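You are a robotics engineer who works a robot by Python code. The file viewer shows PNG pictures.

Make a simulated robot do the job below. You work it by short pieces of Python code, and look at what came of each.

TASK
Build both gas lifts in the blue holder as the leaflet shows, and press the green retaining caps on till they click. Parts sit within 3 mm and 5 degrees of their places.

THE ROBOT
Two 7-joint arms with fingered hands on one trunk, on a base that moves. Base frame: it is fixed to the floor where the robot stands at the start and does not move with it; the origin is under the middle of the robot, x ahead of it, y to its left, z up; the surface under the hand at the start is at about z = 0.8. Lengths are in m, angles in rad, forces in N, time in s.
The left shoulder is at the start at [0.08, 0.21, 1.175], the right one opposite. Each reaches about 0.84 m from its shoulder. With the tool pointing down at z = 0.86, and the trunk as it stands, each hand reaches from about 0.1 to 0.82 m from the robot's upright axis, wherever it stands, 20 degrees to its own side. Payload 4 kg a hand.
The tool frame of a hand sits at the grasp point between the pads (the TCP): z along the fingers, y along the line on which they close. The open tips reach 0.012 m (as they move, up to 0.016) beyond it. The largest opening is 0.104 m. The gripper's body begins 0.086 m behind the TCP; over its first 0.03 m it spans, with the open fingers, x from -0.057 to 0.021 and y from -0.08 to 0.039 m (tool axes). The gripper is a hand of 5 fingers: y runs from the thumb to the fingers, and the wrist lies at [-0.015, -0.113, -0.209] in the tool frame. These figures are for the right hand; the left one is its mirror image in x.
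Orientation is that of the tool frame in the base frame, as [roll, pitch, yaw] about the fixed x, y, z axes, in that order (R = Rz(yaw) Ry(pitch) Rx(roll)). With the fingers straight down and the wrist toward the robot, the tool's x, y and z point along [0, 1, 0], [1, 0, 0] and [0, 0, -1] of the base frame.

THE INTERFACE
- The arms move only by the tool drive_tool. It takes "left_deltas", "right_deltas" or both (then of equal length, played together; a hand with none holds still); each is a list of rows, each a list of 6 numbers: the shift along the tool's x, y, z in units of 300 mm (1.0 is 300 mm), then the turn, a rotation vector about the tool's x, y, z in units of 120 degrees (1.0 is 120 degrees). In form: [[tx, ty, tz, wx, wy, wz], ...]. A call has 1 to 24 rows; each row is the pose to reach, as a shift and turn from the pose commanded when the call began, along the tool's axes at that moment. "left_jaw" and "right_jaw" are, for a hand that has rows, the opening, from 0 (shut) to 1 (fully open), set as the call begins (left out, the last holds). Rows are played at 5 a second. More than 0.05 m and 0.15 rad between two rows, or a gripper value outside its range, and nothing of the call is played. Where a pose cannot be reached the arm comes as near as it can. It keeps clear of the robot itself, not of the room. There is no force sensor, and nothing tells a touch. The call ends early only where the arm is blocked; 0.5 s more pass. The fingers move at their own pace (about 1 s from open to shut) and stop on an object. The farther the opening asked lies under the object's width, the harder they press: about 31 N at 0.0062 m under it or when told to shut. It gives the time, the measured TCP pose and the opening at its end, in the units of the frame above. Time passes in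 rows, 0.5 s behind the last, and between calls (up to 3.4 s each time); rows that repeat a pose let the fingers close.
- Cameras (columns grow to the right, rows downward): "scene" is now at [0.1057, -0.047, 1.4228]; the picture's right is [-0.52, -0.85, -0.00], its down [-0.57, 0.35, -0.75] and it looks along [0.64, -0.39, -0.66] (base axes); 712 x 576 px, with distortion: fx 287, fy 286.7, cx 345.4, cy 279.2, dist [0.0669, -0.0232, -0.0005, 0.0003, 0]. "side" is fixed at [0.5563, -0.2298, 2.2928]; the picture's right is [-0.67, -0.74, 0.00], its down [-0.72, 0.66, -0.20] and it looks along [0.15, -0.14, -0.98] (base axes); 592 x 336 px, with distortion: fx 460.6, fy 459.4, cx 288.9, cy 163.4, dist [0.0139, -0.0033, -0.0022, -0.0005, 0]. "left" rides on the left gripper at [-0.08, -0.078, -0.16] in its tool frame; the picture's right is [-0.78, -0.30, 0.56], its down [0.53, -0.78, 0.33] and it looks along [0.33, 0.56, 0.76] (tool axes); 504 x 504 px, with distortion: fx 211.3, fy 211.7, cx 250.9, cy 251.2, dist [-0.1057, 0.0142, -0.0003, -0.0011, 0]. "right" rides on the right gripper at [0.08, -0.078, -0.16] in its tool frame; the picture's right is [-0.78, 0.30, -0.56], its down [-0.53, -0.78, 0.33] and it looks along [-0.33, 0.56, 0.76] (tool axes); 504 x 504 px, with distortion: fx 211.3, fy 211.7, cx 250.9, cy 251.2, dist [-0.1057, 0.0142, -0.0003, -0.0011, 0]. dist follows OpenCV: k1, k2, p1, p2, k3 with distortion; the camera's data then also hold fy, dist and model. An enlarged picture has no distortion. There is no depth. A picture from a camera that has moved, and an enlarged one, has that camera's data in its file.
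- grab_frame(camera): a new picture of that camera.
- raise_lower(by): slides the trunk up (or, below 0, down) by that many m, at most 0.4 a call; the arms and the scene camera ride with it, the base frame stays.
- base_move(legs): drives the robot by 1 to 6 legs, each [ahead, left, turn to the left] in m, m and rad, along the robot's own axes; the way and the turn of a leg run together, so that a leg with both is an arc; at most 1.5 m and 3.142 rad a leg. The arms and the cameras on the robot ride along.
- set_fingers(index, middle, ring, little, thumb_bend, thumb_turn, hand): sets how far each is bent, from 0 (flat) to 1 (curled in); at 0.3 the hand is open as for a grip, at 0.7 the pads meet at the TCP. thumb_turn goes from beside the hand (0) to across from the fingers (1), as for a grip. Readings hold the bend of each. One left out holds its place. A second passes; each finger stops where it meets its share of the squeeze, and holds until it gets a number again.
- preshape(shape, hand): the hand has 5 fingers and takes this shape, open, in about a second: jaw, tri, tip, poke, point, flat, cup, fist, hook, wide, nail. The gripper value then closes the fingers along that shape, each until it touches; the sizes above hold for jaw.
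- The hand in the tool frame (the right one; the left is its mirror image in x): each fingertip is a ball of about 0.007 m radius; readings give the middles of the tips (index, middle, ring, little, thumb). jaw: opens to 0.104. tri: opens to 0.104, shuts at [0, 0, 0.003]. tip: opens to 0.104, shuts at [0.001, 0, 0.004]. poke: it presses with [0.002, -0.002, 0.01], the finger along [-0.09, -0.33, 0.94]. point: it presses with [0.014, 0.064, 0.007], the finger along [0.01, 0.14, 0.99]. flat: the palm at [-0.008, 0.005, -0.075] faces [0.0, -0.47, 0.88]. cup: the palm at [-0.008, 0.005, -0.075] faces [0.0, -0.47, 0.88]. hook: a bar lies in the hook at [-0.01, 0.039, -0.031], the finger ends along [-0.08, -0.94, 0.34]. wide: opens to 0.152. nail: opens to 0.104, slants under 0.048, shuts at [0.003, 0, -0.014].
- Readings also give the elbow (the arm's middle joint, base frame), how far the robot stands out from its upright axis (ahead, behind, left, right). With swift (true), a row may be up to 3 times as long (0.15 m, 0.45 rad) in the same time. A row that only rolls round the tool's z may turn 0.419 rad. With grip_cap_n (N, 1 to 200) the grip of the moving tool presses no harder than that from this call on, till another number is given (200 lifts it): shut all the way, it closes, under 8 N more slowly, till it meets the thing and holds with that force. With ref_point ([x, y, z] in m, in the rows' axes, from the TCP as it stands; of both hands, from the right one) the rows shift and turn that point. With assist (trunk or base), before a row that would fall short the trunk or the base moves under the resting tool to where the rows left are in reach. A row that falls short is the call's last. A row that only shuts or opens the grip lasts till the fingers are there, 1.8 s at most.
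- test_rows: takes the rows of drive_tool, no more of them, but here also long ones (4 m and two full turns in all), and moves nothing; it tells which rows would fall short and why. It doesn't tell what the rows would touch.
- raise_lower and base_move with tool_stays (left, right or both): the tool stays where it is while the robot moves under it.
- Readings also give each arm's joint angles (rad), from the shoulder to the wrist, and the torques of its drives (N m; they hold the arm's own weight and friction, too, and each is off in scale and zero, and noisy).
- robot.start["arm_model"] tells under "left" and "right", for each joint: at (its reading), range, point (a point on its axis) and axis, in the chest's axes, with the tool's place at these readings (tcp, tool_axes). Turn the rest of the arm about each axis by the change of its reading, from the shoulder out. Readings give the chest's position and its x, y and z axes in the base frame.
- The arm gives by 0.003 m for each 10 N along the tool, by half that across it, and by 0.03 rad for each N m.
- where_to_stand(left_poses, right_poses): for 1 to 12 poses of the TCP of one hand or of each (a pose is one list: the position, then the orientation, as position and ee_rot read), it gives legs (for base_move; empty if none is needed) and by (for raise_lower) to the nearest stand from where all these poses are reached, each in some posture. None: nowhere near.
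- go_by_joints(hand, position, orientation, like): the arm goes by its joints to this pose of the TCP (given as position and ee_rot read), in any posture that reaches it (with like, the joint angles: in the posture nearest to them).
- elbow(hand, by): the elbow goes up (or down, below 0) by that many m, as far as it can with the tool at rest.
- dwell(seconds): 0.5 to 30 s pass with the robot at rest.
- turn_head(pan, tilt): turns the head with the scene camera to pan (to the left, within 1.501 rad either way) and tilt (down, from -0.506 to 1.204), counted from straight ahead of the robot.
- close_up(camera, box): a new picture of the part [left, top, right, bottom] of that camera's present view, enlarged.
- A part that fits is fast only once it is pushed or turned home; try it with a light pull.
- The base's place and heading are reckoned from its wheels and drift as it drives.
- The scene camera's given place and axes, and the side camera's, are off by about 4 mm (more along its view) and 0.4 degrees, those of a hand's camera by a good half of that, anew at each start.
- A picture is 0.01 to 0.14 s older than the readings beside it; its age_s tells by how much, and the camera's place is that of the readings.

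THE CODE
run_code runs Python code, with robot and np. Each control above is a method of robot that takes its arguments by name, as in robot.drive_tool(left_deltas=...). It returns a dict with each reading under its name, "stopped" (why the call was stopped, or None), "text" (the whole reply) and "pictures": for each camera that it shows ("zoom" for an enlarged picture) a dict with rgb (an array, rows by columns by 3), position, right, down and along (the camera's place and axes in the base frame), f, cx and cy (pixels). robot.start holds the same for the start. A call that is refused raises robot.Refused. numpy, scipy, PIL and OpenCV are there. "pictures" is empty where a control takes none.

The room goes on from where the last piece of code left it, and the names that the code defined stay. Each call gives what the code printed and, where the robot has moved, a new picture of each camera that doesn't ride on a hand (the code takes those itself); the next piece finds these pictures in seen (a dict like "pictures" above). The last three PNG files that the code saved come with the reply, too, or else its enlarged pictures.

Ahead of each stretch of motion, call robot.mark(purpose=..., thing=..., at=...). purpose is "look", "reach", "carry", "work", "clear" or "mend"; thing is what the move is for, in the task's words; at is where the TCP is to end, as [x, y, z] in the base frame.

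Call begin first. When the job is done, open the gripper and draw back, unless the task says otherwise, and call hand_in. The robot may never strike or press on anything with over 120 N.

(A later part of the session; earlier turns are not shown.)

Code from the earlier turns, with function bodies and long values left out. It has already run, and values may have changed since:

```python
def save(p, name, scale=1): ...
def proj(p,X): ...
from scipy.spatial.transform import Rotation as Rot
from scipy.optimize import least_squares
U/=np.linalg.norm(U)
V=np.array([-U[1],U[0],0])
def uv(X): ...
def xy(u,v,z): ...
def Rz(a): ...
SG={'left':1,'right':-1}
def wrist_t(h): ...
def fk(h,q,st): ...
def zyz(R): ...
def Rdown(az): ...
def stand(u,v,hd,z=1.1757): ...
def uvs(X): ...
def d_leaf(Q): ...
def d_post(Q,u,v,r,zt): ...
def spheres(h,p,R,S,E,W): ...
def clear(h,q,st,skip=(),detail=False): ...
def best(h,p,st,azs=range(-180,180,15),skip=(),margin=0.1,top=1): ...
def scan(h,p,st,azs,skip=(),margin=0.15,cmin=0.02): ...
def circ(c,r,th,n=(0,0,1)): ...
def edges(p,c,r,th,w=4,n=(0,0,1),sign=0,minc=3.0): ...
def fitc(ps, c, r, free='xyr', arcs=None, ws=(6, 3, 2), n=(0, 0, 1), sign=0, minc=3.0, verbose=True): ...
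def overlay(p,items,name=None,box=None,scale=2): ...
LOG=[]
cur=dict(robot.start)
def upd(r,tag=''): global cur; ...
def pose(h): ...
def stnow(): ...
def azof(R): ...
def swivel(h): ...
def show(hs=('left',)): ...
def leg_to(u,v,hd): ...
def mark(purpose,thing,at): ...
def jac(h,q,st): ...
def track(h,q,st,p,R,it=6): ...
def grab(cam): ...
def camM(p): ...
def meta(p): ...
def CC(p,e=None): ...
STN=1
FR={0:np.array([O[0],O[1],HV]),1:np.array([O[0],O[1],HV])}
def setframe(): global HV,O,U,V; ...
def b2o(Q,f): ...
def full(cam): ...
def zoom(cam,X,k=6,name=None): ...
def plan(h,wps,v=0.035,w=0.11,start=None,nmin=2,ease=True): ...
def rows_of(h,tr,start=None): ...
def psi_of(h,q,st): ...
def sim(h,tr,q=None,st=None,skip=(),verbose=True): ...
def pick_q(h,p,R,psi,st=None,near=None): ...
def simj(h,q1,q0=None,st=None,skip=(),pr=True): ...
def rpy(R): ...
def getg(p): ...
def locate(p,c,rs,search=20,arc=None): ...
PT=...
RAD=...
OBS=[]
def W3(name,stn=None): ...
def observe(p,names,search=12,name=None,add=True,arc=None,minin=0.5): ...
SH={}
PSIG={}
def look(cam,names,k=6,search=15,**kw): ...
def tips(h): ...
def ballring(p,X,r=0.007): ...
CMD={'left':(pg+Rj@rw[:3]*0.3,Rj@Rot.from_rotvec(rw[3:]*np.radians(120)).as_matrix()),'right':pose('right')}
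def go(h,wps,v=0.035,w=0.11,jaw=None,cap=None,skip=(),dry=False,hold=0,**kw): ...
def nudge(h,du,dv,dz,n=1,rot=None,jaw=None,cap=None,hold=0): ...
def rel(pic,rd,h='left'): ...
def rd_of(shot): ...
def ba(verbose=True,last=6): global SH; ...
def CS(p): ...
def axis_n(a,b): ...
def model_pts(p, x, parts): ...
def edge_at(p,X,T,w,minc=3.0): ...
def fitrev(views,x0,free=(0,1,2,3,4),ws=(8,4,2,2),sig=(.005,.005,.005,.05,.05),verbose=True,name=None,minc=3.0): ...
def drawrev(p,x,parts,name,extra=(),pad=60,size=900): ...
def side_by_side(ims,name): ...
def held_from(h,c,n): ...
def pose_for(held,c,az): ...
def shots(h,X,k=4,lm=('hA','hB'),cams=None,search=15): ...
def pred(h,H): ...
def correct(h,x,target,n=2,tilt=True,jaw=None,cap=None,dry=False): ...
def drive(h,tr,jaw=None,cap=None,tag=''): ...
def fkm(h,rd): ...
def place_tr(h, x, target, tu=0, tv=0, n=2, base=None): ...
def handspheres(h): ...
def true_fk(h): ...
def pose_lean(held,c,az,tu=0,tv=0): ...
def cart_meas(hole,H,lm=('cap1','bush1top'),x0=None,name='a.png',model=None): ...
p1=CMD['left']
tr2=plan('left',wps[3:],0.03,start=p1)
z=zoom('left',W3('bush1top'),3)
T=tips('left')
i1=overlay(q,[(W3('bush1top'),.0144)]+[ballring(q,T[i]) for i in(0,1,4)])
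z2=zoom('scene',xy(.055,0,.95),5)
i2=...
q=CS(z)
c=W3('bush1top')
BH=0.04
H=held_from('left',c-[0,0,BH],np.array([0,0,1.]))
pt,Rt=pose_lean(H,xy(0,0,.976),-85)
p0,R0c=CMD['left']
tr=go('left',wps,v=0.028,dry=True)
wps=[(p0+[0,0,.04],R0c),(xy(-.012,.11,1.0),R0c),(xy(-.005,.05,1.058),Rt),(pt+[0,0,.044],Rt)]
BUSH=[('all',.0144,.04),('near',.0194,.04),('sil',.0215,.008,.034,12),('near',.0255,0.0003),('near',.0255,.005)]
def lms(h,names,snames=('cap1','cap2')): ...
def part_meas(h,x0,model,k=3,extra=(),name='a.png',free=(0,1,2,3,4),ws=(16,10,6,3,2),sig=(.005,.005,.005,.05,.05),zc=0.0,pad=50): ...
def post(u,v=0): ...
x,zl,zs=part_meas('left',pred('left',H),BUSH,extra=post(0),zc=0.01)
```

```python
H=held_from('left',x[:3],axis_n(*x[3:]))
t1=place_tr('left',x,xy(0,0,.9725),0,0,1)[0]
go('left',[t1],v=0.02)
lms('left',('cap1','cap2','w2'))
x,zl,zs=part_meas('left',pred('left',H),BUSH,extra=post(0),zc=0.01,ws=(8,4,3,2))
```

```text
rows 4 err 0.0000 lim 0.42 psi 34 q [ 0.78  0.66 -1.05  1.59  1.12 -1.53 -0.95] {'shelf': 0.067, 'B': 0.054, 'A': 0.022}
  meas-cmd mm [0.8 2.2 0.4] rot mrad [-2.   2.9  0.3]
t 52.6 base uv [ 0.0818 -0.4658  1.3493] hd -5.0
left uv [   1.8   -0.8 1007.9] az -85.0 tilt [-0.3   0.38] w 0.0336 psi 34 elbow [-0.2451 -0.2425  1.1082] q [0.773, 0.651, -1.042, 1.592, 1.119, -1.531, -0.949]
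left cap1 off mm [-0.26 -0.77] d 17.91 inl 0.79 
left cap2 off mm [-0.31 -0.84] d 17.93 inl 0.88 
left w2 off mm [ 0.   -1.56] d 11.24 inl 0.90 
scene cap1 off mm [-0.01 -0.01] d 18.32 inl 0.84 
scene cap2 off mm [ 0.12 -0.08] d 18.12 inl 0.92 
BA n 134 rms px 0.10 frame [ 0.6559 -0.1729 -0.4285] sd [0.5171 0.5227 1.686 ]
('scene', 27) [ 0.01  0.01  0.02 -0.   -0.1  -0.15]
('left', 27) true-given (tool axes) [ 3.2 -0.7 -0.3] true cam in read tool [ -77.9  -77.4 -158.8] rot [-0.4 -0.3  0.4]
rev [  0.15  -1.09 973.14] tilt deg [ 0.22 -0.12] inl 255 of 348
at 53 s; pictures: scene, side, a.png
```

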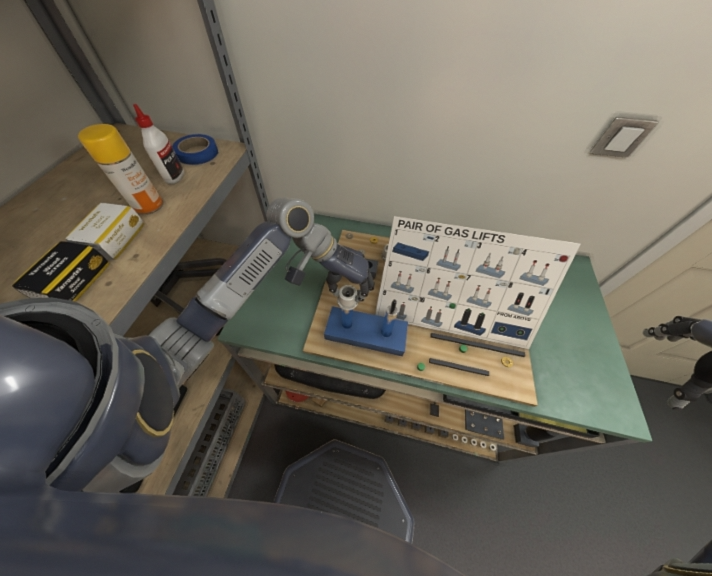

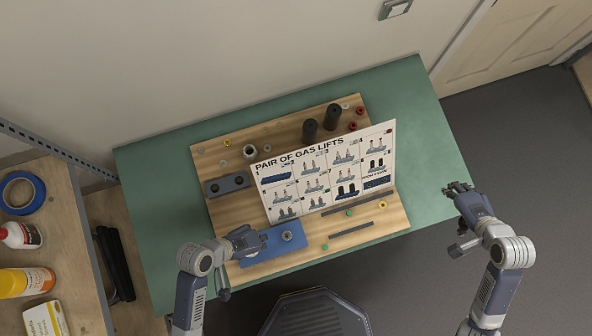

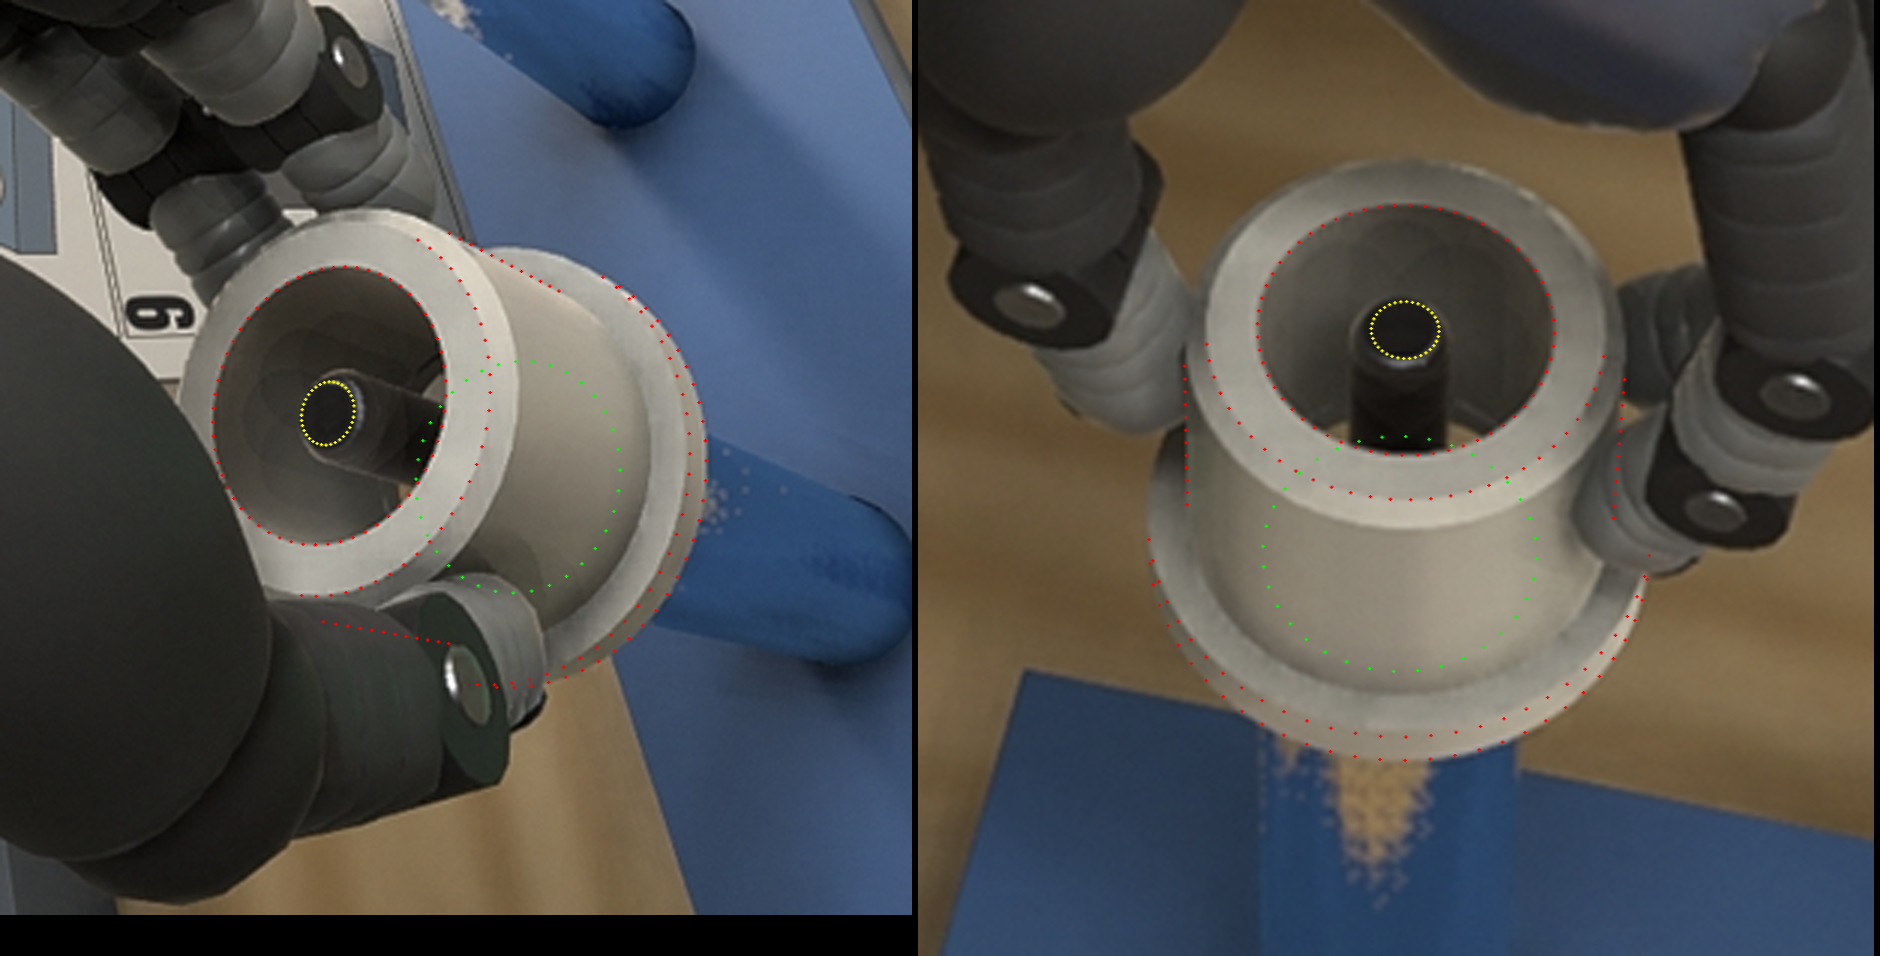

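```python
H=held_from('left',x[:3],axis_n(*x[3:]))
p,R=CMD['left'];d=-.0004*U+.0005*V
drive('left',[(p+d-[0,0,k/1000],R) for k in(2,4.5,7,9)]);show()
lms('left',('cap1','cap2'))
x,zl,zs=part_meas('left',pred('left',H),BUSH,extra=post(0),zc=0.01,ws=(8,4,3,2))
```

```text
meas-cmd mm [ 0.7 -0.1  0.9] rot mrad [-2.4  2.   0.3]
t 53.9 base uv [ 0.0818 -0.4658  1.3493] hd -5.0
left uv [  1.5  -2.5 999.4] az -85.0 tilt [-0.3   0.43] w 0.0336 psi 33 elbow [-0.2433 -0.2507  1.1009] q [0.78, 0.634, -1.051, 1.583, 1.105, -1.518, -0.969]
left cap1 off mm [ 0.71 -0.31] d 17.98 inl 0.79 
left cap2 off mm [ 1.12 -0.06] d 18.04 inl 0.86 
scene cap1 off mm [0.06 0.04] d 18.28 inl 0.84 
scene cap2 off mm [0.14 0.  ] d 18.13 inl 0.92 
BA n 138 rms px 0.10 frame [ 0.6559 -0.1729 -0.4285] sd [0.5138 0.5183 1.6758]
('left', 28) true-given (tool axes) [ 3.1 -0.6  0.7] true cam in read tool [ -76.6  -77.5 -158.6] rot [-0.4  0.2  0.1]
('scene', 28) [-0.01  0.01  0.01 -0.03 -0.11 -0.08]
rev [ -0.58  -0.85 964.22] tilt deg [ 0.35 -1.41] inl 252 of 348
at 54 s; pictures: scene, side, a.png
```

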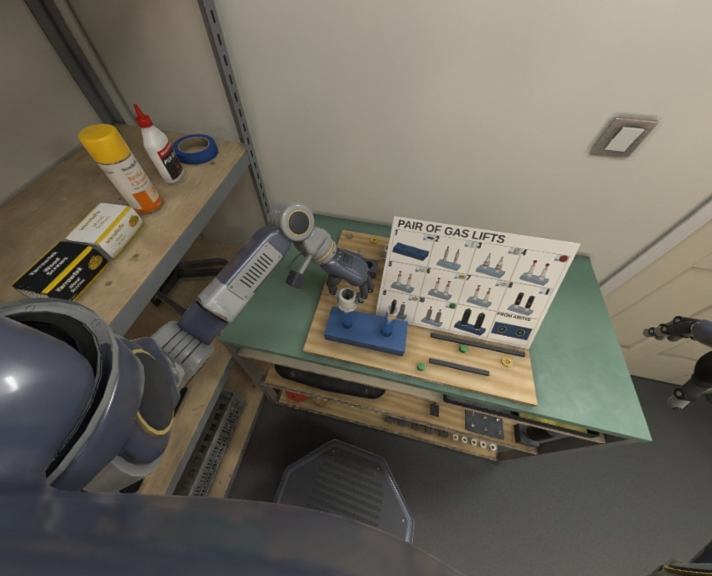

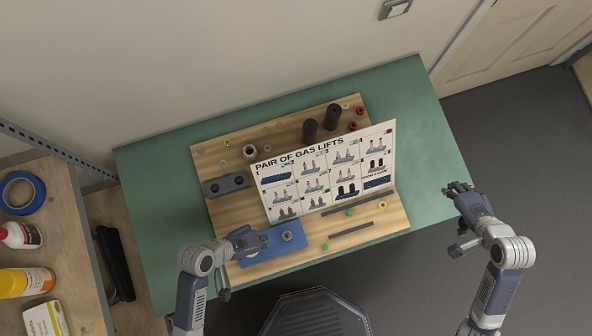

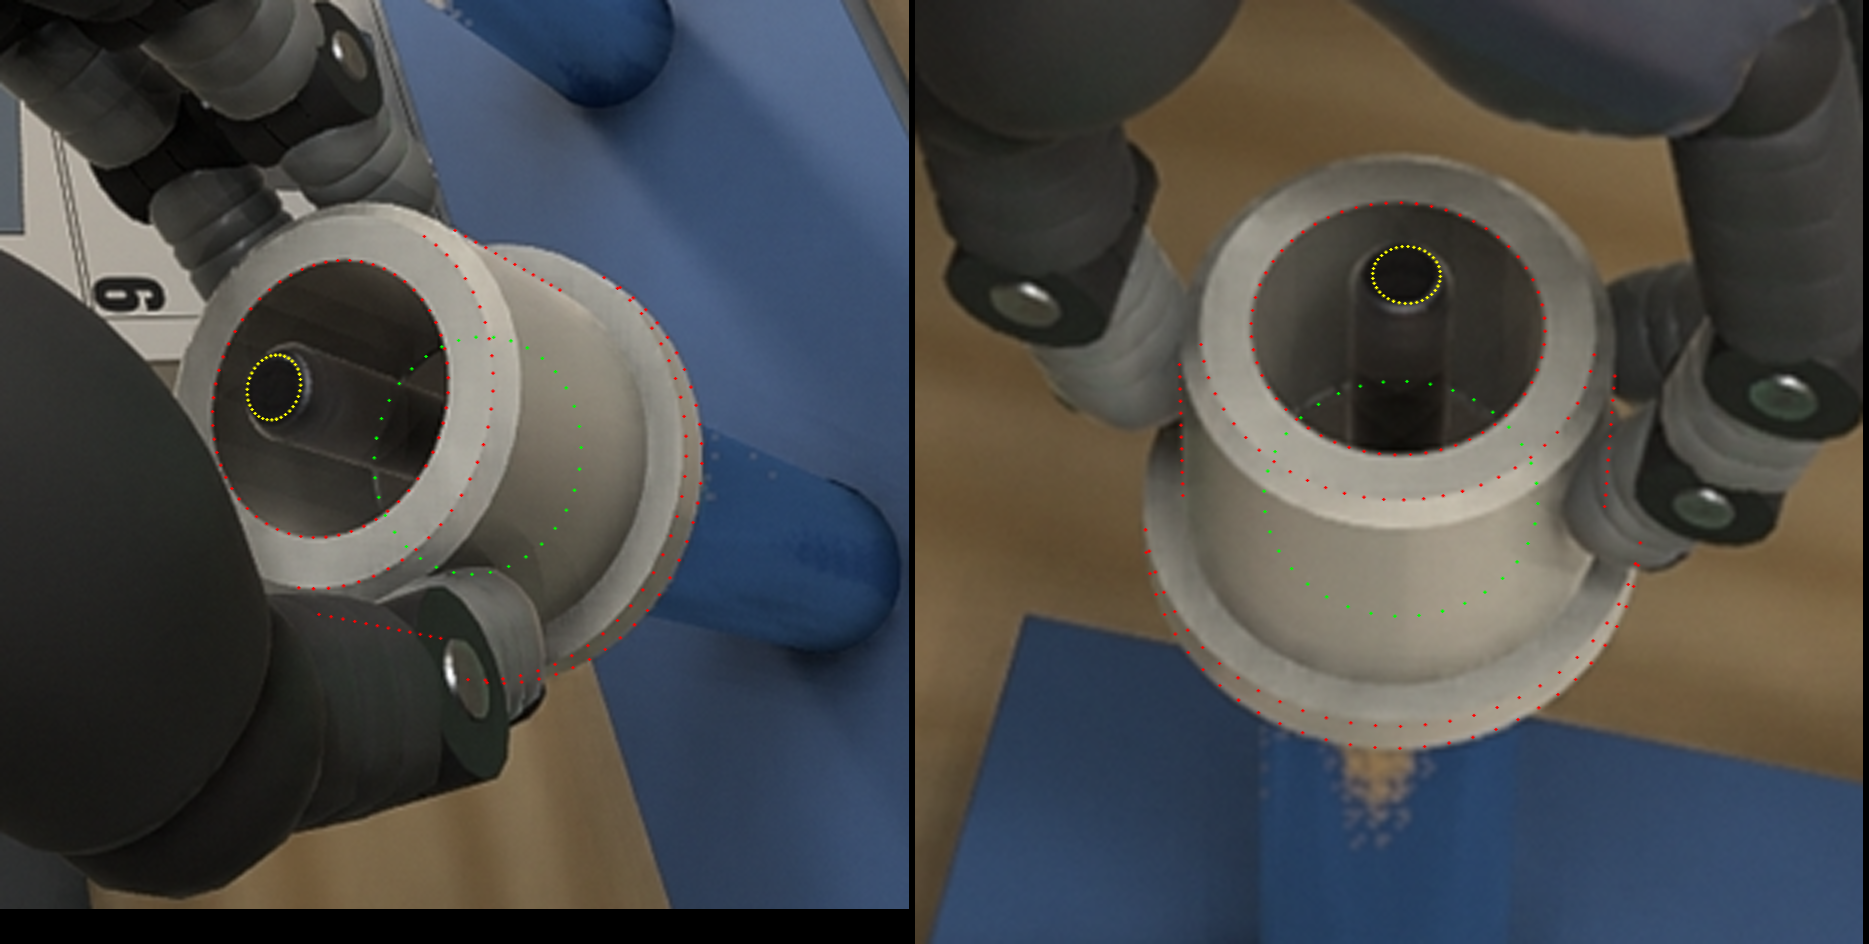

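```python
p,R=CMD['left'];d=.001*V
drive('left',[(p+d-[0,0,k/1000],R) for k in(6,18,32,45,53)]);show()
z=zoom('scene',xy(0,0,.92));i0=np.asarray(z['rgb'])
mark('clear','guide bushing',xy(-.04,.17,1.03))
p0,R0c=CMD['left']
tr=[(p0+[0,0,.0005],R0c),(p0+[0,0,.003],R0c)]+plan('left',[(p0+[0,0,.04],R0c),(xy(0,0.012,1.036),Rdown(-85)),(xy(-.025,.1,1.04),Rdown(-85)),(xy(-.045,.19,1.02),Rdown(-85))],0.03,start=(p0+[0,0,.003],R0c))
q=sim('left',tr)
def sim_base(h,q,pr,st_a,st_b,n=12,skip=()):
    Dm={};em=0
    for t in np.linspace(0,1,n)[1:]:
        s=tuple(np.array(st_a)+(np.array(st_b)-np.array(st_a))*t);q,e=track(h,q,s,*pr);em=max(em,e)
        for k,d in clear(h,q,s,skip,True).items():Dm[k]=min(Dm.get(k,9),d)
    print('base err %.4f'%em,'psi %.0f'%psi_of(h,q,st_b),np.round(q,2),{k:round(float(d),3) for k,d in Dm.items() if d<0.08});return q
for stp in[(-.03,-.40,-55),(-.05,-.40,-50)]:
    sL=stand(*stp,1.35);qq=sim_base('left',q,tr[-1],stnow(),sL);s=tr[-1];c=W3('bush2top')
    for wp in([(xy(-.01,.285,.95),Rdown(-90)),(np.r_[c[:2],.89],Rdown(-90)),(np.r_[c[:2],.847],Rdown(-90))],
              [(np.r_[c[:2],.885],Rdown(-90)),(xy(-.01,.285,.95),Rdown(-90)),(xy(-.02,.15,1.05),Rdown(-90)),(xy(.05,.05,1.06),Rdown(-90)),(xy(.11,0,1.055),Rdown(-90))],[(xy(.11,0,.945),Rdown(-90))]):
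        t2=plan('left',wp,start=s);qq=sim('left',t2,qq,sL);s=wp[-1]
```

```text
meas-cmd mm [1.4 1.  0.5] rot mrad [-2.   2.9  0.3]
t 55.3 base uv [ 0.0818 -0.4657  1.3495] hd -5.0
left uv [  2.1  -0.4 946. ] az -85.0 tilt [-0.3   0.38] w 0.0336 psi 33 elbow [-0.2328 -0.2636  1.0893] q [0.808, 0.564, -1.105, 1.478, 1.065, -1.419, -1.087]
rows 13 err 0.0000 lim 0.40 psi 44 q [ 0.32  1.21 -0.82  0.44  1.4  -1.43 -1.46] {'leaf': 0.056, 'shelf': 0.068, 'B': 0.047, 'A': -0.004}
base err 0.0000 psi 27 [ 1.71  0.63 -0.82  1.54  1.11 -1.74 -1.15] {'leaf': 0.057, 'shelf': 0.075}
rows 10 err 0.0000 lim 0.20 psi 37 q [ 1.    0.9  -0.73  0.38  1.29 -1.14 -1.63] {'leaf': 0.05}
rows 17 err 0.0000 lim 0.11 psi 10 q [ 1.65  0.17 -1.15  2.22  0.75 -1.84 -0.71] {'leaf': 0.046, 'B': 0.038, 'A': 0.053, 'body': 0.04}
rows 5 err 0.0000 lim 0.04 psi -23 q [ 1.76 -0.36 -0.95  2.    0.36 -1.7  -1.4 ] {'B': -0.004, 'A': 0.033, 'body': -0.083}
base err 0.0000 psi 28 [ 1.54  0.64 -0.85  1.54  1.11 -1.67 -1.07] {'leaf': 0.057, 'shelf': 0.063}
rows 10 err 0.0000 lim 0.20 psi 38 q [ 0.78  0.96 -0.71  0.23  1.35 -1.08 -1.64] {'leaf': 0.05, 'shelf': 0.079}
rows 17 err 0.0000 lim 0.22 psi 18 q [ 1.37  0.32 -1.16  2.15  0.77 -1.7  -0.52] {'leaf': 0.046, 'shelf': 0.077, 'B': 0.038, 'A': 0.053, 'body': 0.078}
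rows 5 err 0.0000 lim 0.18 psi -18 q [ 1.65 -0.26 -1.12  1.94  0.37 -1.61 -1.21] {'B': -0.004, 'A': 0.033, 'body': -0.069}
at 55 s; pictures: scene, side, 275_zoom.png
```

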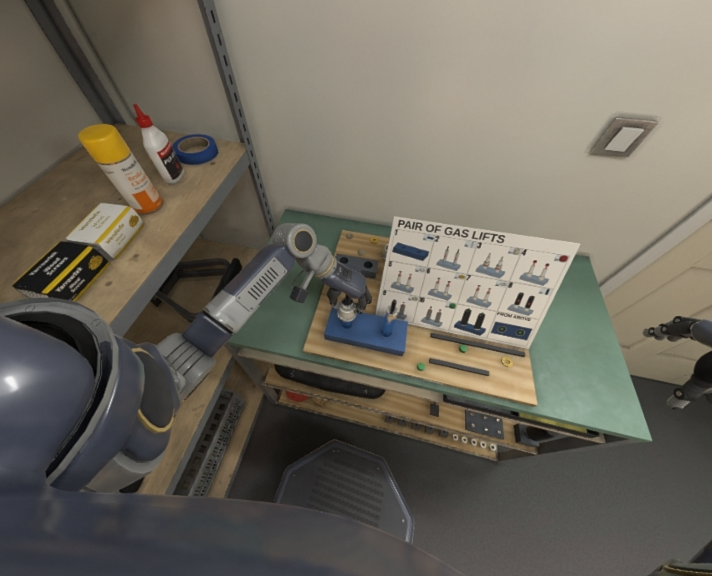

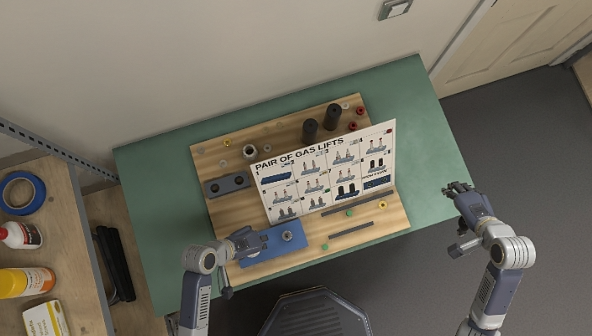

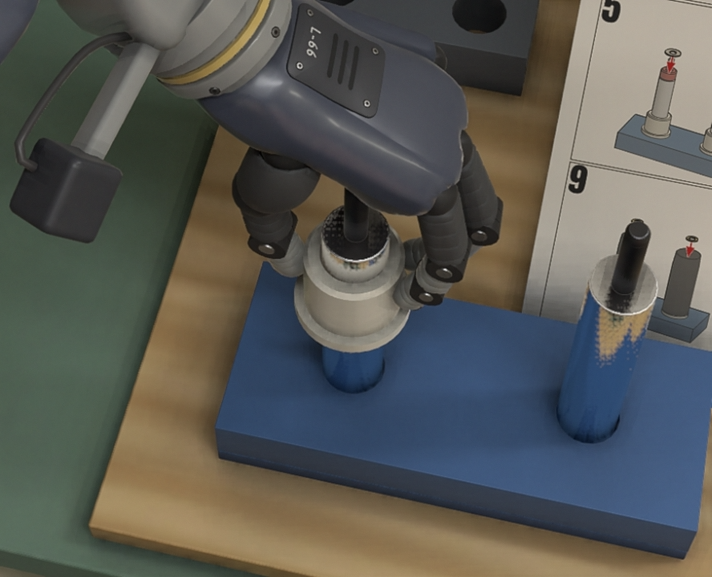

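```python
drive('left',tr,jaw=0.66);show()
z=zoom('scene',xy(0.05,0,.92),5);q=CS(z);getg(z);xb=fitrev([(CS(z),[('near',.0194,.04),('sil',.0215,.008,.034,12),('near',.0255,0.0003),('near',.0255,.005)])],np.r_[xy(0,0,.8492),0,0],free=(0,1),ws=(6,3,2))
overlay(q,[model_pts(q,np.r_[xy(0,0,.8492),0,0],BUSH[1:])[0]]+post(0),'a.png',box=(130,60,580,500),scale=2)
```

```text
meas-cmd mm [ 0.7  0.3 -1.4] rot mrad [-4.1 -0.7 -1.8]
t 59.3 base uv [ 0.0818 -0.4657  1.3489] hd -5.0
left uv [ -44.3  190.3 1018.6] az -85.1 tilt [0.2  0.13] w 0.072 psi 43 elbow [-0.1972 -0.1073  1.2263] q [0.323, 1.192, -0.796, 0.468, 1.37, -1.433, -1.456]
rev [ -0.47  -0.5  849.2 ] tilt deg [0. 0.] inl 86 of 114
at 59 s; pictures: scene, side, a.png
```

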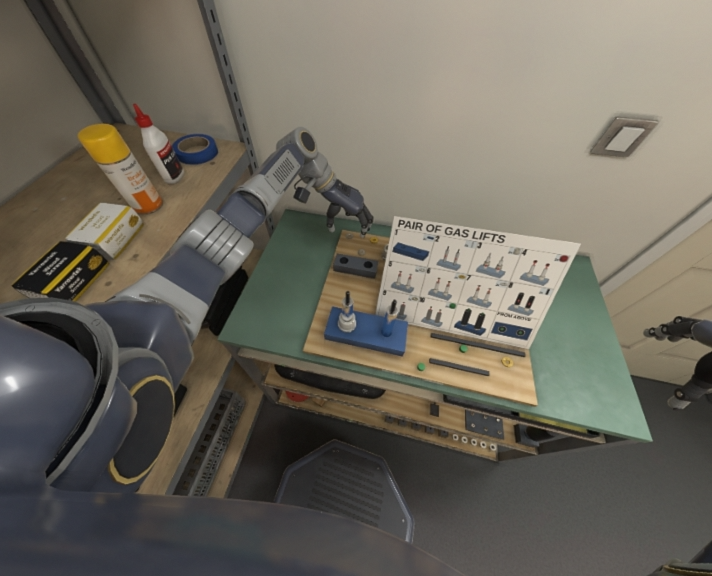

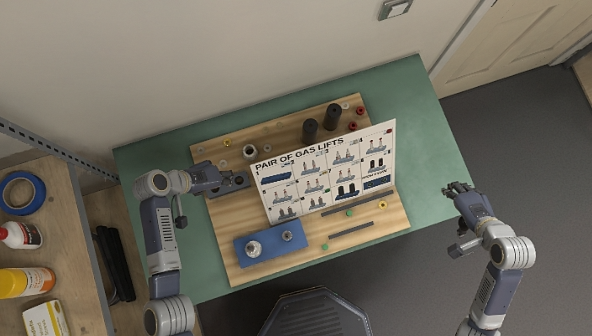

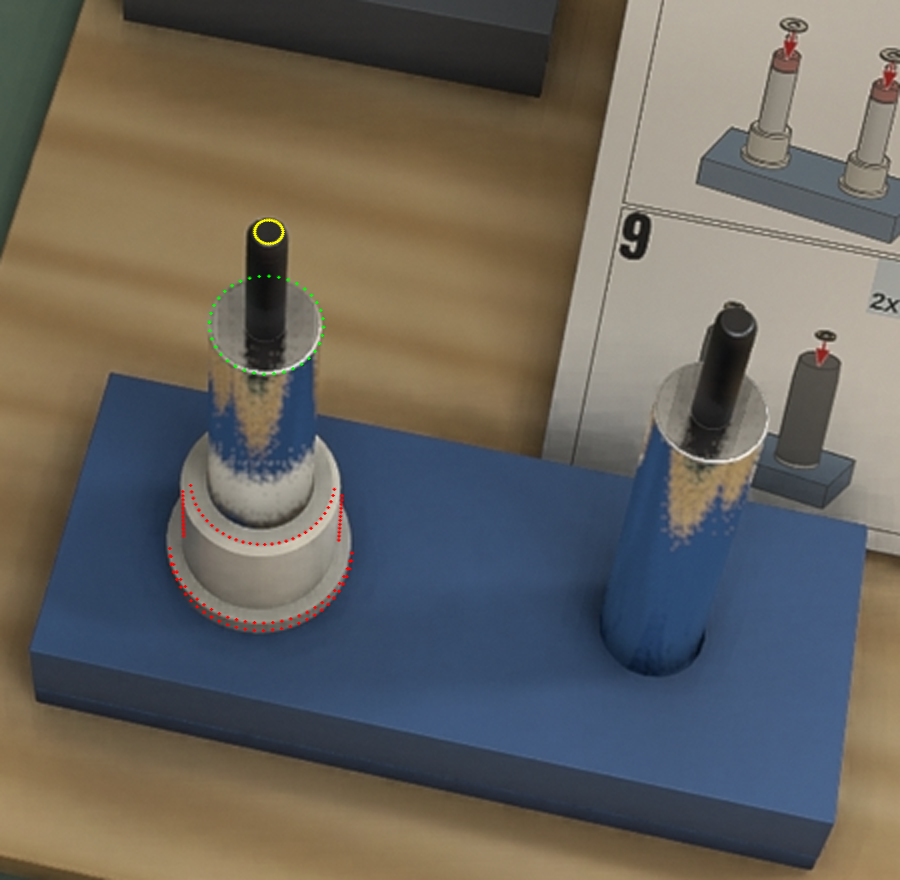

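```python
for n,(a,b) in dict(kBL=(-.055,.045),kBR=(.165,.045),kFL=(-.055,-.045),kFR=(.165,-.045)).items():PT[n]=np.array([a,b,.8492]);PSIG[n]=(.0005,.0005,.003)
for n,a in(('rA',-.06),('rB',.02)):PT[n]=np.array([a,.22,.8492]);RAD[n]=[.0145]
def obs_corner(p,n,ws=(8,3,2),add=True):
    getg(p);q=CC(p);c0=W3(n,p['stn']);c=c0.copy();su=-np.sign(PT[n][0]-.055);sv=-np.sign(PT[n][1]);t=np.linspace(.002,.02,20)[:,None]
    for w in ws:
        X=lambda c:np.r_[c+t*U*su,c+t*V*sv];T=np.r_[np.tile(U,(20,1)),np.tile(V,(20,1))]
        e,nr,ok=edge_at(q,X(c),T,w,2.0)
        if ok[:20].sum()<8 or ok[20:].sum()<8:print(p['cam'],n,'no edges');return {}
        s=least_squares(lambda y:((proj(q,X(c+np.r_[y,0]))-e)*nr).sum(1)[ok],[0,0],loss='cauchy',f_scale=.5,x_scale=1e-3);c=c+np.r_[s.x,0]
    good=np.zeros(40,bool);good[ok]=abs(s.fun)<.6;okk=min(good[:20].sum(),good[20:].sum())>=12
    print(p['cam'],n,'off mm',np.round([(c-c0)@U*1000,(c-c0)@V*1000],2),good[:20].sum(),good[20:].sum(),'' if okk else 'REJ')
    if okk and add:OBS.append(dict(p=meta(p),name=n,px=proj(q,c)[0],sig=.5))
    return {n:c}
def visible(cam,X):
    p=CC(full(cam));H_,W_=p['rgb'].shape[:2];d=np.array(X)-p['position']
    if d@p['along']<0.5*np.linalg.norm(d):return False
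    q=proj(p,X)[0];return 12<q[0]<W_-12 and 12<q[1]<H_-12
def look(cam,names,k=6,search=15,**kw):
    out={}
    for n in names:
        if not visible(cam,W3(n)):print(cam,n,'out of view');continue
        z=zoom(cam,W3(n),k)
        out.update(obs_corner(z,n,ws=(min(search,10),3,2)) if n[0]=='k' else observe(z,[n],search,**kw))
    return out
look('scene',['kBL','kBR','kFL','kFR','rA','rB','cap1','cap2','bearF','w2'],search=8)
look('left',['rA','rB','w2','w3','br1','br2','bush2top','bearB','kBR','kBL','red1','red2','w4'],search=10)
ba()
save(full('left'),'a.png',2);zt=zoom('left',xy(.33,.3,.88),4,'b.png')
```

```text
scene kBL off mm [ 0.08 -0.18] 20 20 
scene kBR off mm [-0.17 -0.27] 20 20 
scene kFL off mm [0.23 0.11] 20 20 
scene kFR off mm [-0.17  0.03] 20 20 
scene rA off mm [ 0.07 -0.18] d 29.03 inl 1.00 
scene rB off mm [-0.04 -0.29] d 28.98 inl 1.00 
scene cap1 off mm [0.02 0.08] d 18.31 inl 0.83 
scene cap2 off mm [0.14 0.02] d 18.13 inl 0.92 
scene bearF off mm [ 0.15 -0.05] d 11.27 inl 0.90 
scene w2 off mm [0.07 0.08] d 11.50 inl 0.89 
left rA off mm [0.76 1.56] d 29.22 inl 0.99 
left rB off mm [0.64 1.48] d 29.22 inl 1.00 
left w2 off mm [0.8  1.83] d 11.63 inl 0.87 
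left w3 off mm [1.21 2.11] d 11.44 inl 0.34 REJ
left br1 off mm [1.18 2.03] d 11.53 inl 0.88 
left br2 off mm [-0.73  3.77] d 11.71 inl 0.20 REJ
left bush2top off mm [0.77 1.71] d 28.84 inl 0.86 
bearB fail
left kBR off mm [0.26 1.21] 18 20 
left kBL off mm [0.96 1.26] 20 20 
red1 fail
left red2 off mm [ 2.03 -2.29] d 28.93 inl 0.09 REJ
left w4 off mm [-27.99  13.6 ] d 58.22 inl 0.04 REJ
BA n 155 rms px 0.10 frame [ 0.6559 -0.173  -0.429 ] sd [0.5046 0.5103 1.6153]
scene [ 2.1453  1.2851  5.3658  1.4922  3.796  -8.3035] sd [1.  1.  0.9 1.1 1.3 1.4]
side [-0.7459 -2.1221 -2.6601  1.4778 -1.7572  4.0099] sd [1.8 2.1 1.5 1.5 1.3 1.7]
left [-1.8852  2.0405  0.586   1.2772  1.6747  0.2306] sd [0.7 0.6 0.7 1.  1.  1.3]
right [ 0.4038 -1.3591  1.5942  0.747  -0.523  -0.4278] sd [1.3 1.3 1.6 2.3 2.6 2.3]
bearB [ 19.06 360.76 819.53] [0.42 1.46 4.8 ]
bearF [434.28   4.16 817.68] [0.42 0.27 0.94]
br1 [152.63 364.31 815.65] [0.34 0.48 0.99]
br2 [202.04 364.23 816.  ] [0.39 0.51 1.13]
bush1top [-13.46 139.44 854.19] [0.1  0.18 0.88]
bush2top [ 79.94 302.69 854.09] [0.25 0.38 0.93]
cap1 [214.27 -64.06 825.88] [0.2  0.15 0.88]
cap2 [322.06  12.76 825.57] [0.29 0.2  0.89]
hA [ -0.     0.   849.09] [0.01 0.01 0.86]
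hB [110.02   0.   848.93] [0.08 0.01 0.86]
kBL [-54.83  44.86 849.26] [0.2  0.27 0.97]
kBR [164.82  44.8  848.86] [0.25 0.25 0.94]
kFL [-54.83 -44.93 849.19] [0.29 0.45 1.37]
kFR [164.88 -44.97 849.13] [0.27 0.46 1.37]
rA [-60.   220.13 848.9 ] [0.22 0.39 1.03]
rB [ 19.92 220.08 848.83] [0.23 0.34 0.96]
red1 [431.65 281.85 829.65] [1.19 1.21 4.75]
red2 [473.38 324.04 829.87] [1.32 1.34 4.69]
shA [-60.02 220.2  959.08] [0.21 0.35 0.91]
shB [ 20.04 220.22 959.  ] [0.19 0.29 0.88]
w1 [-72.09 362.69 816.75] [0.65 1.46 4.78]
w2 [-15.2  296.59 815.76] [0.21 0.39 0.94]
w3 [139.39 301.64 815.6 ] [0.31 0.41 0.99]
w4 [432.89 359.36 816.79] [1.19 1.44 4.7 ]
('scene', 27) [ 0.01  0.    0.02  0.   -0.07 -0.13]
('left', 27) true-given (tool axes) [ 3.3 -0.7 -0.5] true cam in read tool [ -77.8  -77.4 -159. ] rot [-0.3 -0.4  0.4]
('left', 28) true-given (tool axes) [ 3.1 -0.6  0.6] true cam in read tool [ -76.6  -77.4 -158.8] rot [-0.4  0.2  0.1]
('scene', 28) [-0.01  0.01  0.01 -0.02 -0.1  -0.06]
('scene', 30) [ 0.04  0.05  0.09  0.02 -0.09  0.03]
('left', 30) true-given (tool axes) [ 1.8 -1.4  0.3] true cam in read tool [ -76.8  -78.  -159.7] rot [ 0.   0.8 -0.5]
at 59 s; pictures: a.png, b.png
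```

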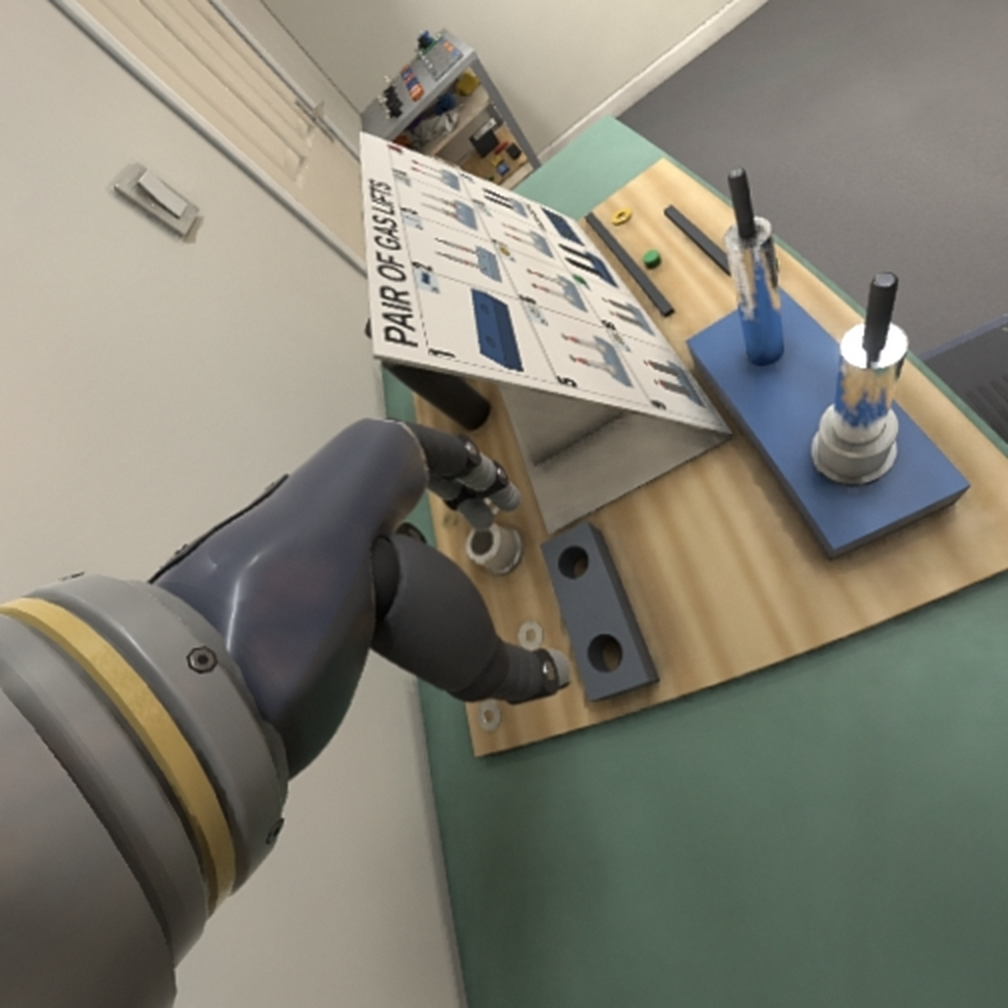

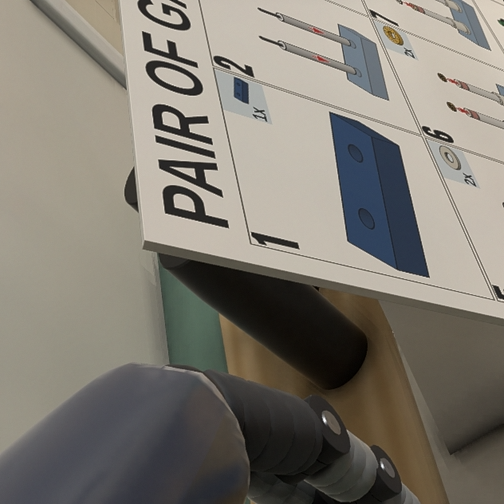

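```python
def base_to(u,v,hd,stays=None,legs=None):
    global STN
    s0=stnow();lg=legs or [leg_to(u,v,hd)];kw={'tool_stays':stays} if stays else {}
    r=upd(robot.base_move(legs=lg,**kw));s1=stnow()
    if r.get('stopped'):print(r['text'])
    Q=Rz(s1[2]-s0[2])
    for h in SG:
        if stays in(h,'both'):continue
        p,R=CMD[h];CMD[h]=(np.array([s1[0],s1[1],0])+Q@(p-[s0[0],s0[1],0]),Q@R)
    FR[STN+1]=FR[STN].copy();STN+=1;show(('left','right'))
    for h in SG:print(h,'meas-cmd',np.round((uv(pose(h)[0])-uv(CMD[h][0]))*1000,1),np.round(Rot.from_matrix(pose(h)[1]@CMD[h][1].T).as_rotvec()*1000,1))
    return r
mark('reach','second guide bushing',np.r_[W3('bush2top')[:2],.847])
r=base_to(-.04,-.40,-53,'left')
look('scene',['rA','rB','cap1','cap2','bearF'],search=30);ba(False,last=1)
look('scene',['kBL','kBR','kFL','kFR'],search=6);look('left',['rA','rB','w2','bush2top','kBR','kBL'],search=10);ba(False,last=2);show()
```

```text
t 66.5 base uv [-0.0419 -0.3967  1.3494] hd -53.5
left uv [ -38.5  194.6 1018.6] az -85.9 tilt [-0.03  0.11] w 0.072 psi 26 elbow [-0.2204 -0.0646  1.1008] q [1.635, 0.621, -0.817, 1.55, 1.101, -1.719, -1.119]
right uv [ 542.6 -483.6 1108.3] az -53.5 tilt [-0.23 -0.03] w 0.1036 psi 24 elbow [ 0.2641 -0.6419  1.1012] q [1.358, 0.648, -0.731, 1.895, 0.773, -1.696, -0.23]
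left meas-cmd [ 6.7  4.6 -1.4] [ -0.3  -2.  -15.8]
right meas-cmd [-2.5 -3.4 -0.2] [ 1.4 -1.7 -3. ]
scene rA off mm [1.03 0.51] d 29.15 inl 1.00 
scene rB off mm [1.24 0.43] d 29.09 inl 1.00 
scene cap1 off mm [ 0.86 -0.22] d 18.38 inl 0.82 
scene cap2 off mm [ 1.09 -0.5 ] d 18.13 inl 0.93 
scene bearF off mm [ 0.88 -0.48] d 11.28 inl 1.00 
BA n 160 rms px 0.10 frame [ 0.6553 -0.1739 -0.4305] sd [0.9248 0.9295 1.9011]
('scene', 31) [-0.    0.06  0.08 -0.13  0.25 -0.18]
scene kBL off mm [-0.3   0.29] 20 20 
scene kBR off mm [-0.01  1.34] 20 20 
scene kFL off mm [-0.18  0.22] 20 20 
scene kFR off mm [-0.2   0.21] 20 20 
left rA off mm [ 0.55 -0.62] d 29.20 inl 1.00 
left rB off mm [ 0.56 -0.67] d 29.18 inl 1.00 
left w2 off mm [ 0.53 -0.79] d 11.76 inl 0.84 
left bush2top off mm [ 0.44 -0.89] d 28.74 inl 1.00 
left kBR no edges
left kBL off mm [ 0.56 -0.53] 20 20 
BA n 169 rms px 0.13 frame [ 0.6551 -0.174  -0.4305] sd [0.7552 0.7668 1.6858]
('left', 31) true-given (tool axes) [ 3.1 -1.1 -0.2] true cam in read tool [ -78.9  -78.5 -160.1] rot [-0.2 -0.4  0.1]
('scene', 31) [ 0.08  0.08  0.13 -0.16  0.4  -0.08]
t 66.5 base uv [-0.0426 -0.3964  1.3494] hd -53.4
left uv [ -40.1  194.8 1018.6] az -85.8 tilt [-0.03  0.11] w 0.072 psi 26 elbow [-0.2216 -0.0647  1.1008] q [1.635, 0.621, -0.817, 1.55, 1.101, -1.719, -1.119]
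at 66 s; pictures: scene, side, 321_zoom.png, 322_zoom.png, 323_zoom.png
```

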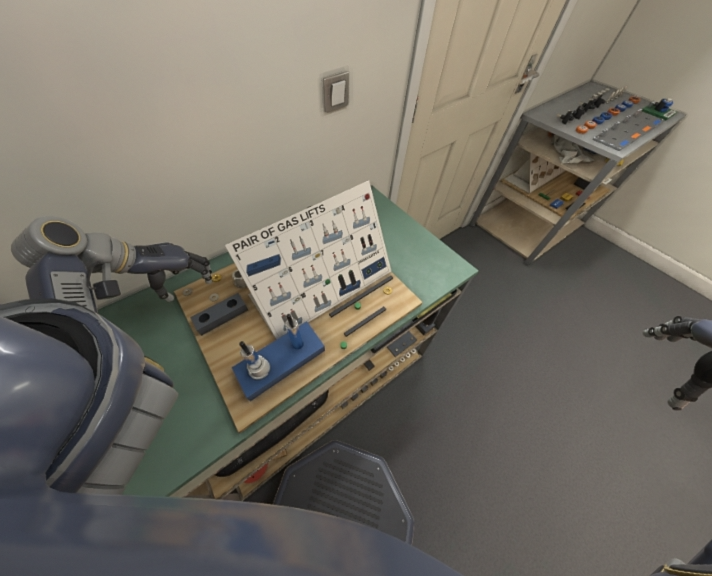

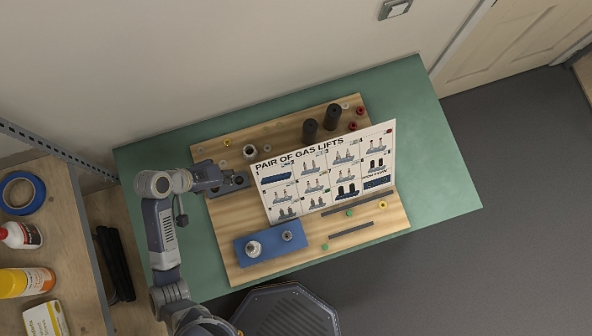

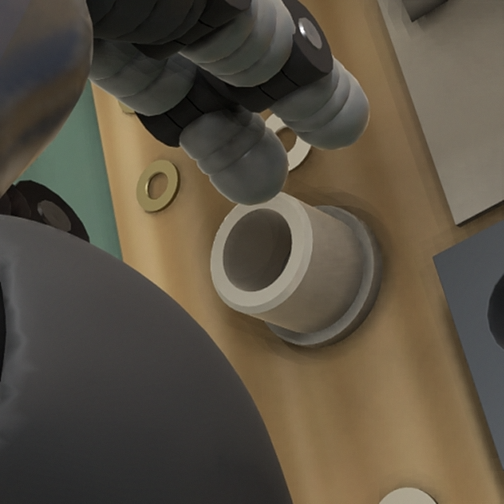

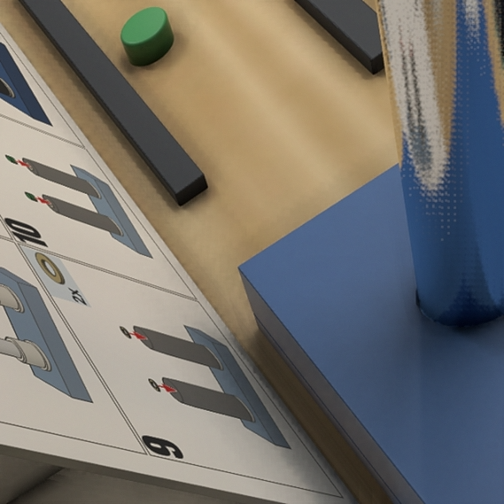

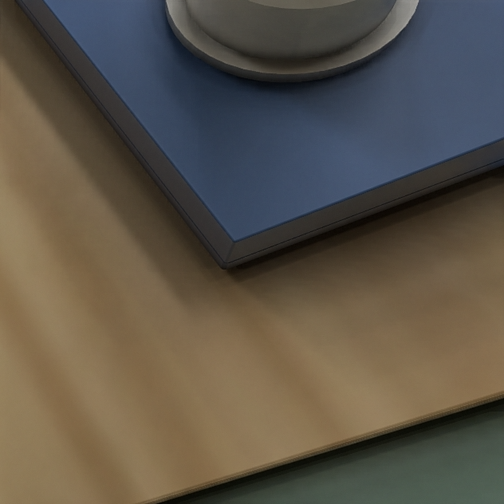

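```python
OBS[:]=[o for o in OBS if not(o['name']=='kBR' and o['p']['shot']==('scene',31))];ba(False,last=0)
CMD['left']=pose('left');CMD['right']=pose('right')
c=W3('bush2top');Rg=Rdown(-82)
wps=[(xy(-.005,.28,.96),Rg),(np.r_[c[:2],.895]-.012*U,Rg),(np.r_[c[:2],.872],Rg),(np.r_[c[:2],.847],Rg)]
tr=go('left',wps,v=0.028,dry=True);print(np.round(uvs(np.array([t[0] for t in tr])),3))
print(robot.test_rows(left_deltas=rows_of('left',tr,CMD['left']))['text'])
```

```text
BA n 168 rms px 0.10 frame [ 0.655  -0.174  -0.4305] sd [0.7557 0.7676 1.6857]
rows 11 err 0.0000 lim 0.27 psi 35 q [ 1.    0.82 -0.74  0.53  1.22 -1.05 -1.41] {'leaf': 0.037}
[[-0.038  0.21   1.012]
 [-0.034  0.234  0.999]
 [-0.026  0.256  0.986]
 [-0.014  0.274  0.969]
 [ 0.004  0.284  0.952]
 [ 0.025  0.291  0.936]
 [ 0.046  0.298  0.919]
 [ 0.064  0.302  0.9  ]
 [ 0.079  0.303  0.877]
 [ 0.08   0.303  0.857]
 [ 0.08   0.303  0.847]]
every row is in reach
left fingertips at the last pose, as now bent (base frame): [[0.875, -0.41, 0.844], [0.892, -0.414, 0.844], [0.921, -0.373, 0.902], [0.932, -0.374, 0.909], [0.907, -0.331, 0.844]]
at 66 s; pictures: scene, side
```

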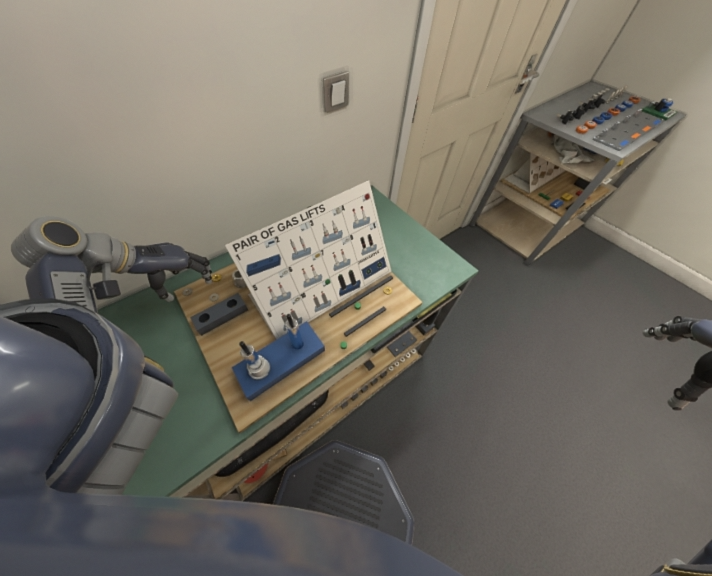

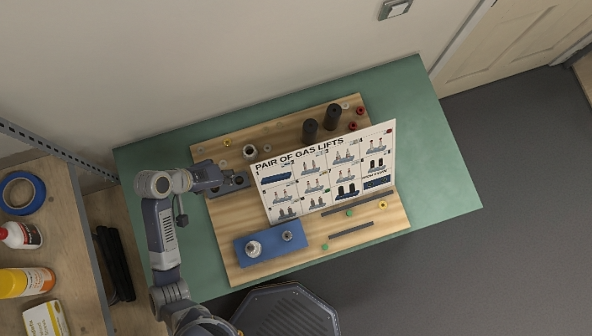

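```python
drive('left',tr);show()
z=zoom('left',W3('bush2top'),3);observe(z,['bush2top']);look('left',['w3','br1','br2','rB','rA'],k=6,search=10);ba(False,last=1)
CAMT={'left':np.array([-.0776,-.0783,-.1595])}
MCAM={'left':np.array([[-0.7762,0.5349,0.3340],[-0.2962,-0.7770,0.5554],[0.5566,0.3320,0.7615]])}
def truepose(h):
    s=(h,len(LOG));ps=[o['p'] for o in OBS if o['p']['shot']==s]
    if not ps:return pose(h)
    p=ps[0];R=camM(CC(p,SH[s]))@np.linalg.inv(MCAM[h]);u_,_,v_=np.linalg.svd(R);R=u_@v_
    return CS(p)['position']-R@CAMT[h],R
p,R=truepose('left');print('true',uv(p)*1000,'part in tool',R.T@(W3('bush2top')-p)*1000)
q=CS(z);T=p+np.array(cur['left_fingertips'])@R.T;overlay(q,[(W3('bush2top'),.0144)]+[ballring(q,T[i]) for i in(0,1,4)],'a.png')
save(full('left'),'b.png',2)
```

```text
meas-cmd mm [-2.  -2.8 -0.2] rot mrad [-0.  -2.1 -3.1]
t 69.1 base uv [-0.0426 -0.3964  1.3494] hd -53.4
left uv [ 77.9 299.8 846.8] az -82.2 tilt [-0.05  0.11] w 0.072 psi 34 elbow [-0.1355  0.0258  1.1305] q [1.018, 0.799, -0.733, 0.571, 1.199, -1.063, -1.405]
left bush2top off mm [-1.42  0.02] d 28.85 inl 0.80 
left w3 off mm [-1.45  0.17] d 12.02 inl 0.44 REJ
left br1 off mm [-2.   -0.39] d 11.01 inl 0.77 
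left br2 off mm [-3.3  -2.88] d 12.17 inl 0.30 REJ
left rB off mm [-1.3   0.24] d 28.71 inl 0.22 REJ
left rA off mm [-1.93 -0.24] d 29.30 inl 0.37 REJ
BA n 170 rms px 0.10 frame [ 0.6552 -0.1738 -0.4303] sd [0.6883 0.6976 1.6275]
('left', 32) true-given (tool axes) [ 2.2 -0.3 -1. ] true cam in read tool [ -77.9  -78.  -161.6] rot [ 0.5 -0.5  0. ]
true [ 78.3254 299.3411 848.6734] part in tool [ 3.1479  2.0894 -5.4058]
at 69 s; pictures: scene, side, a.png, b.png
```

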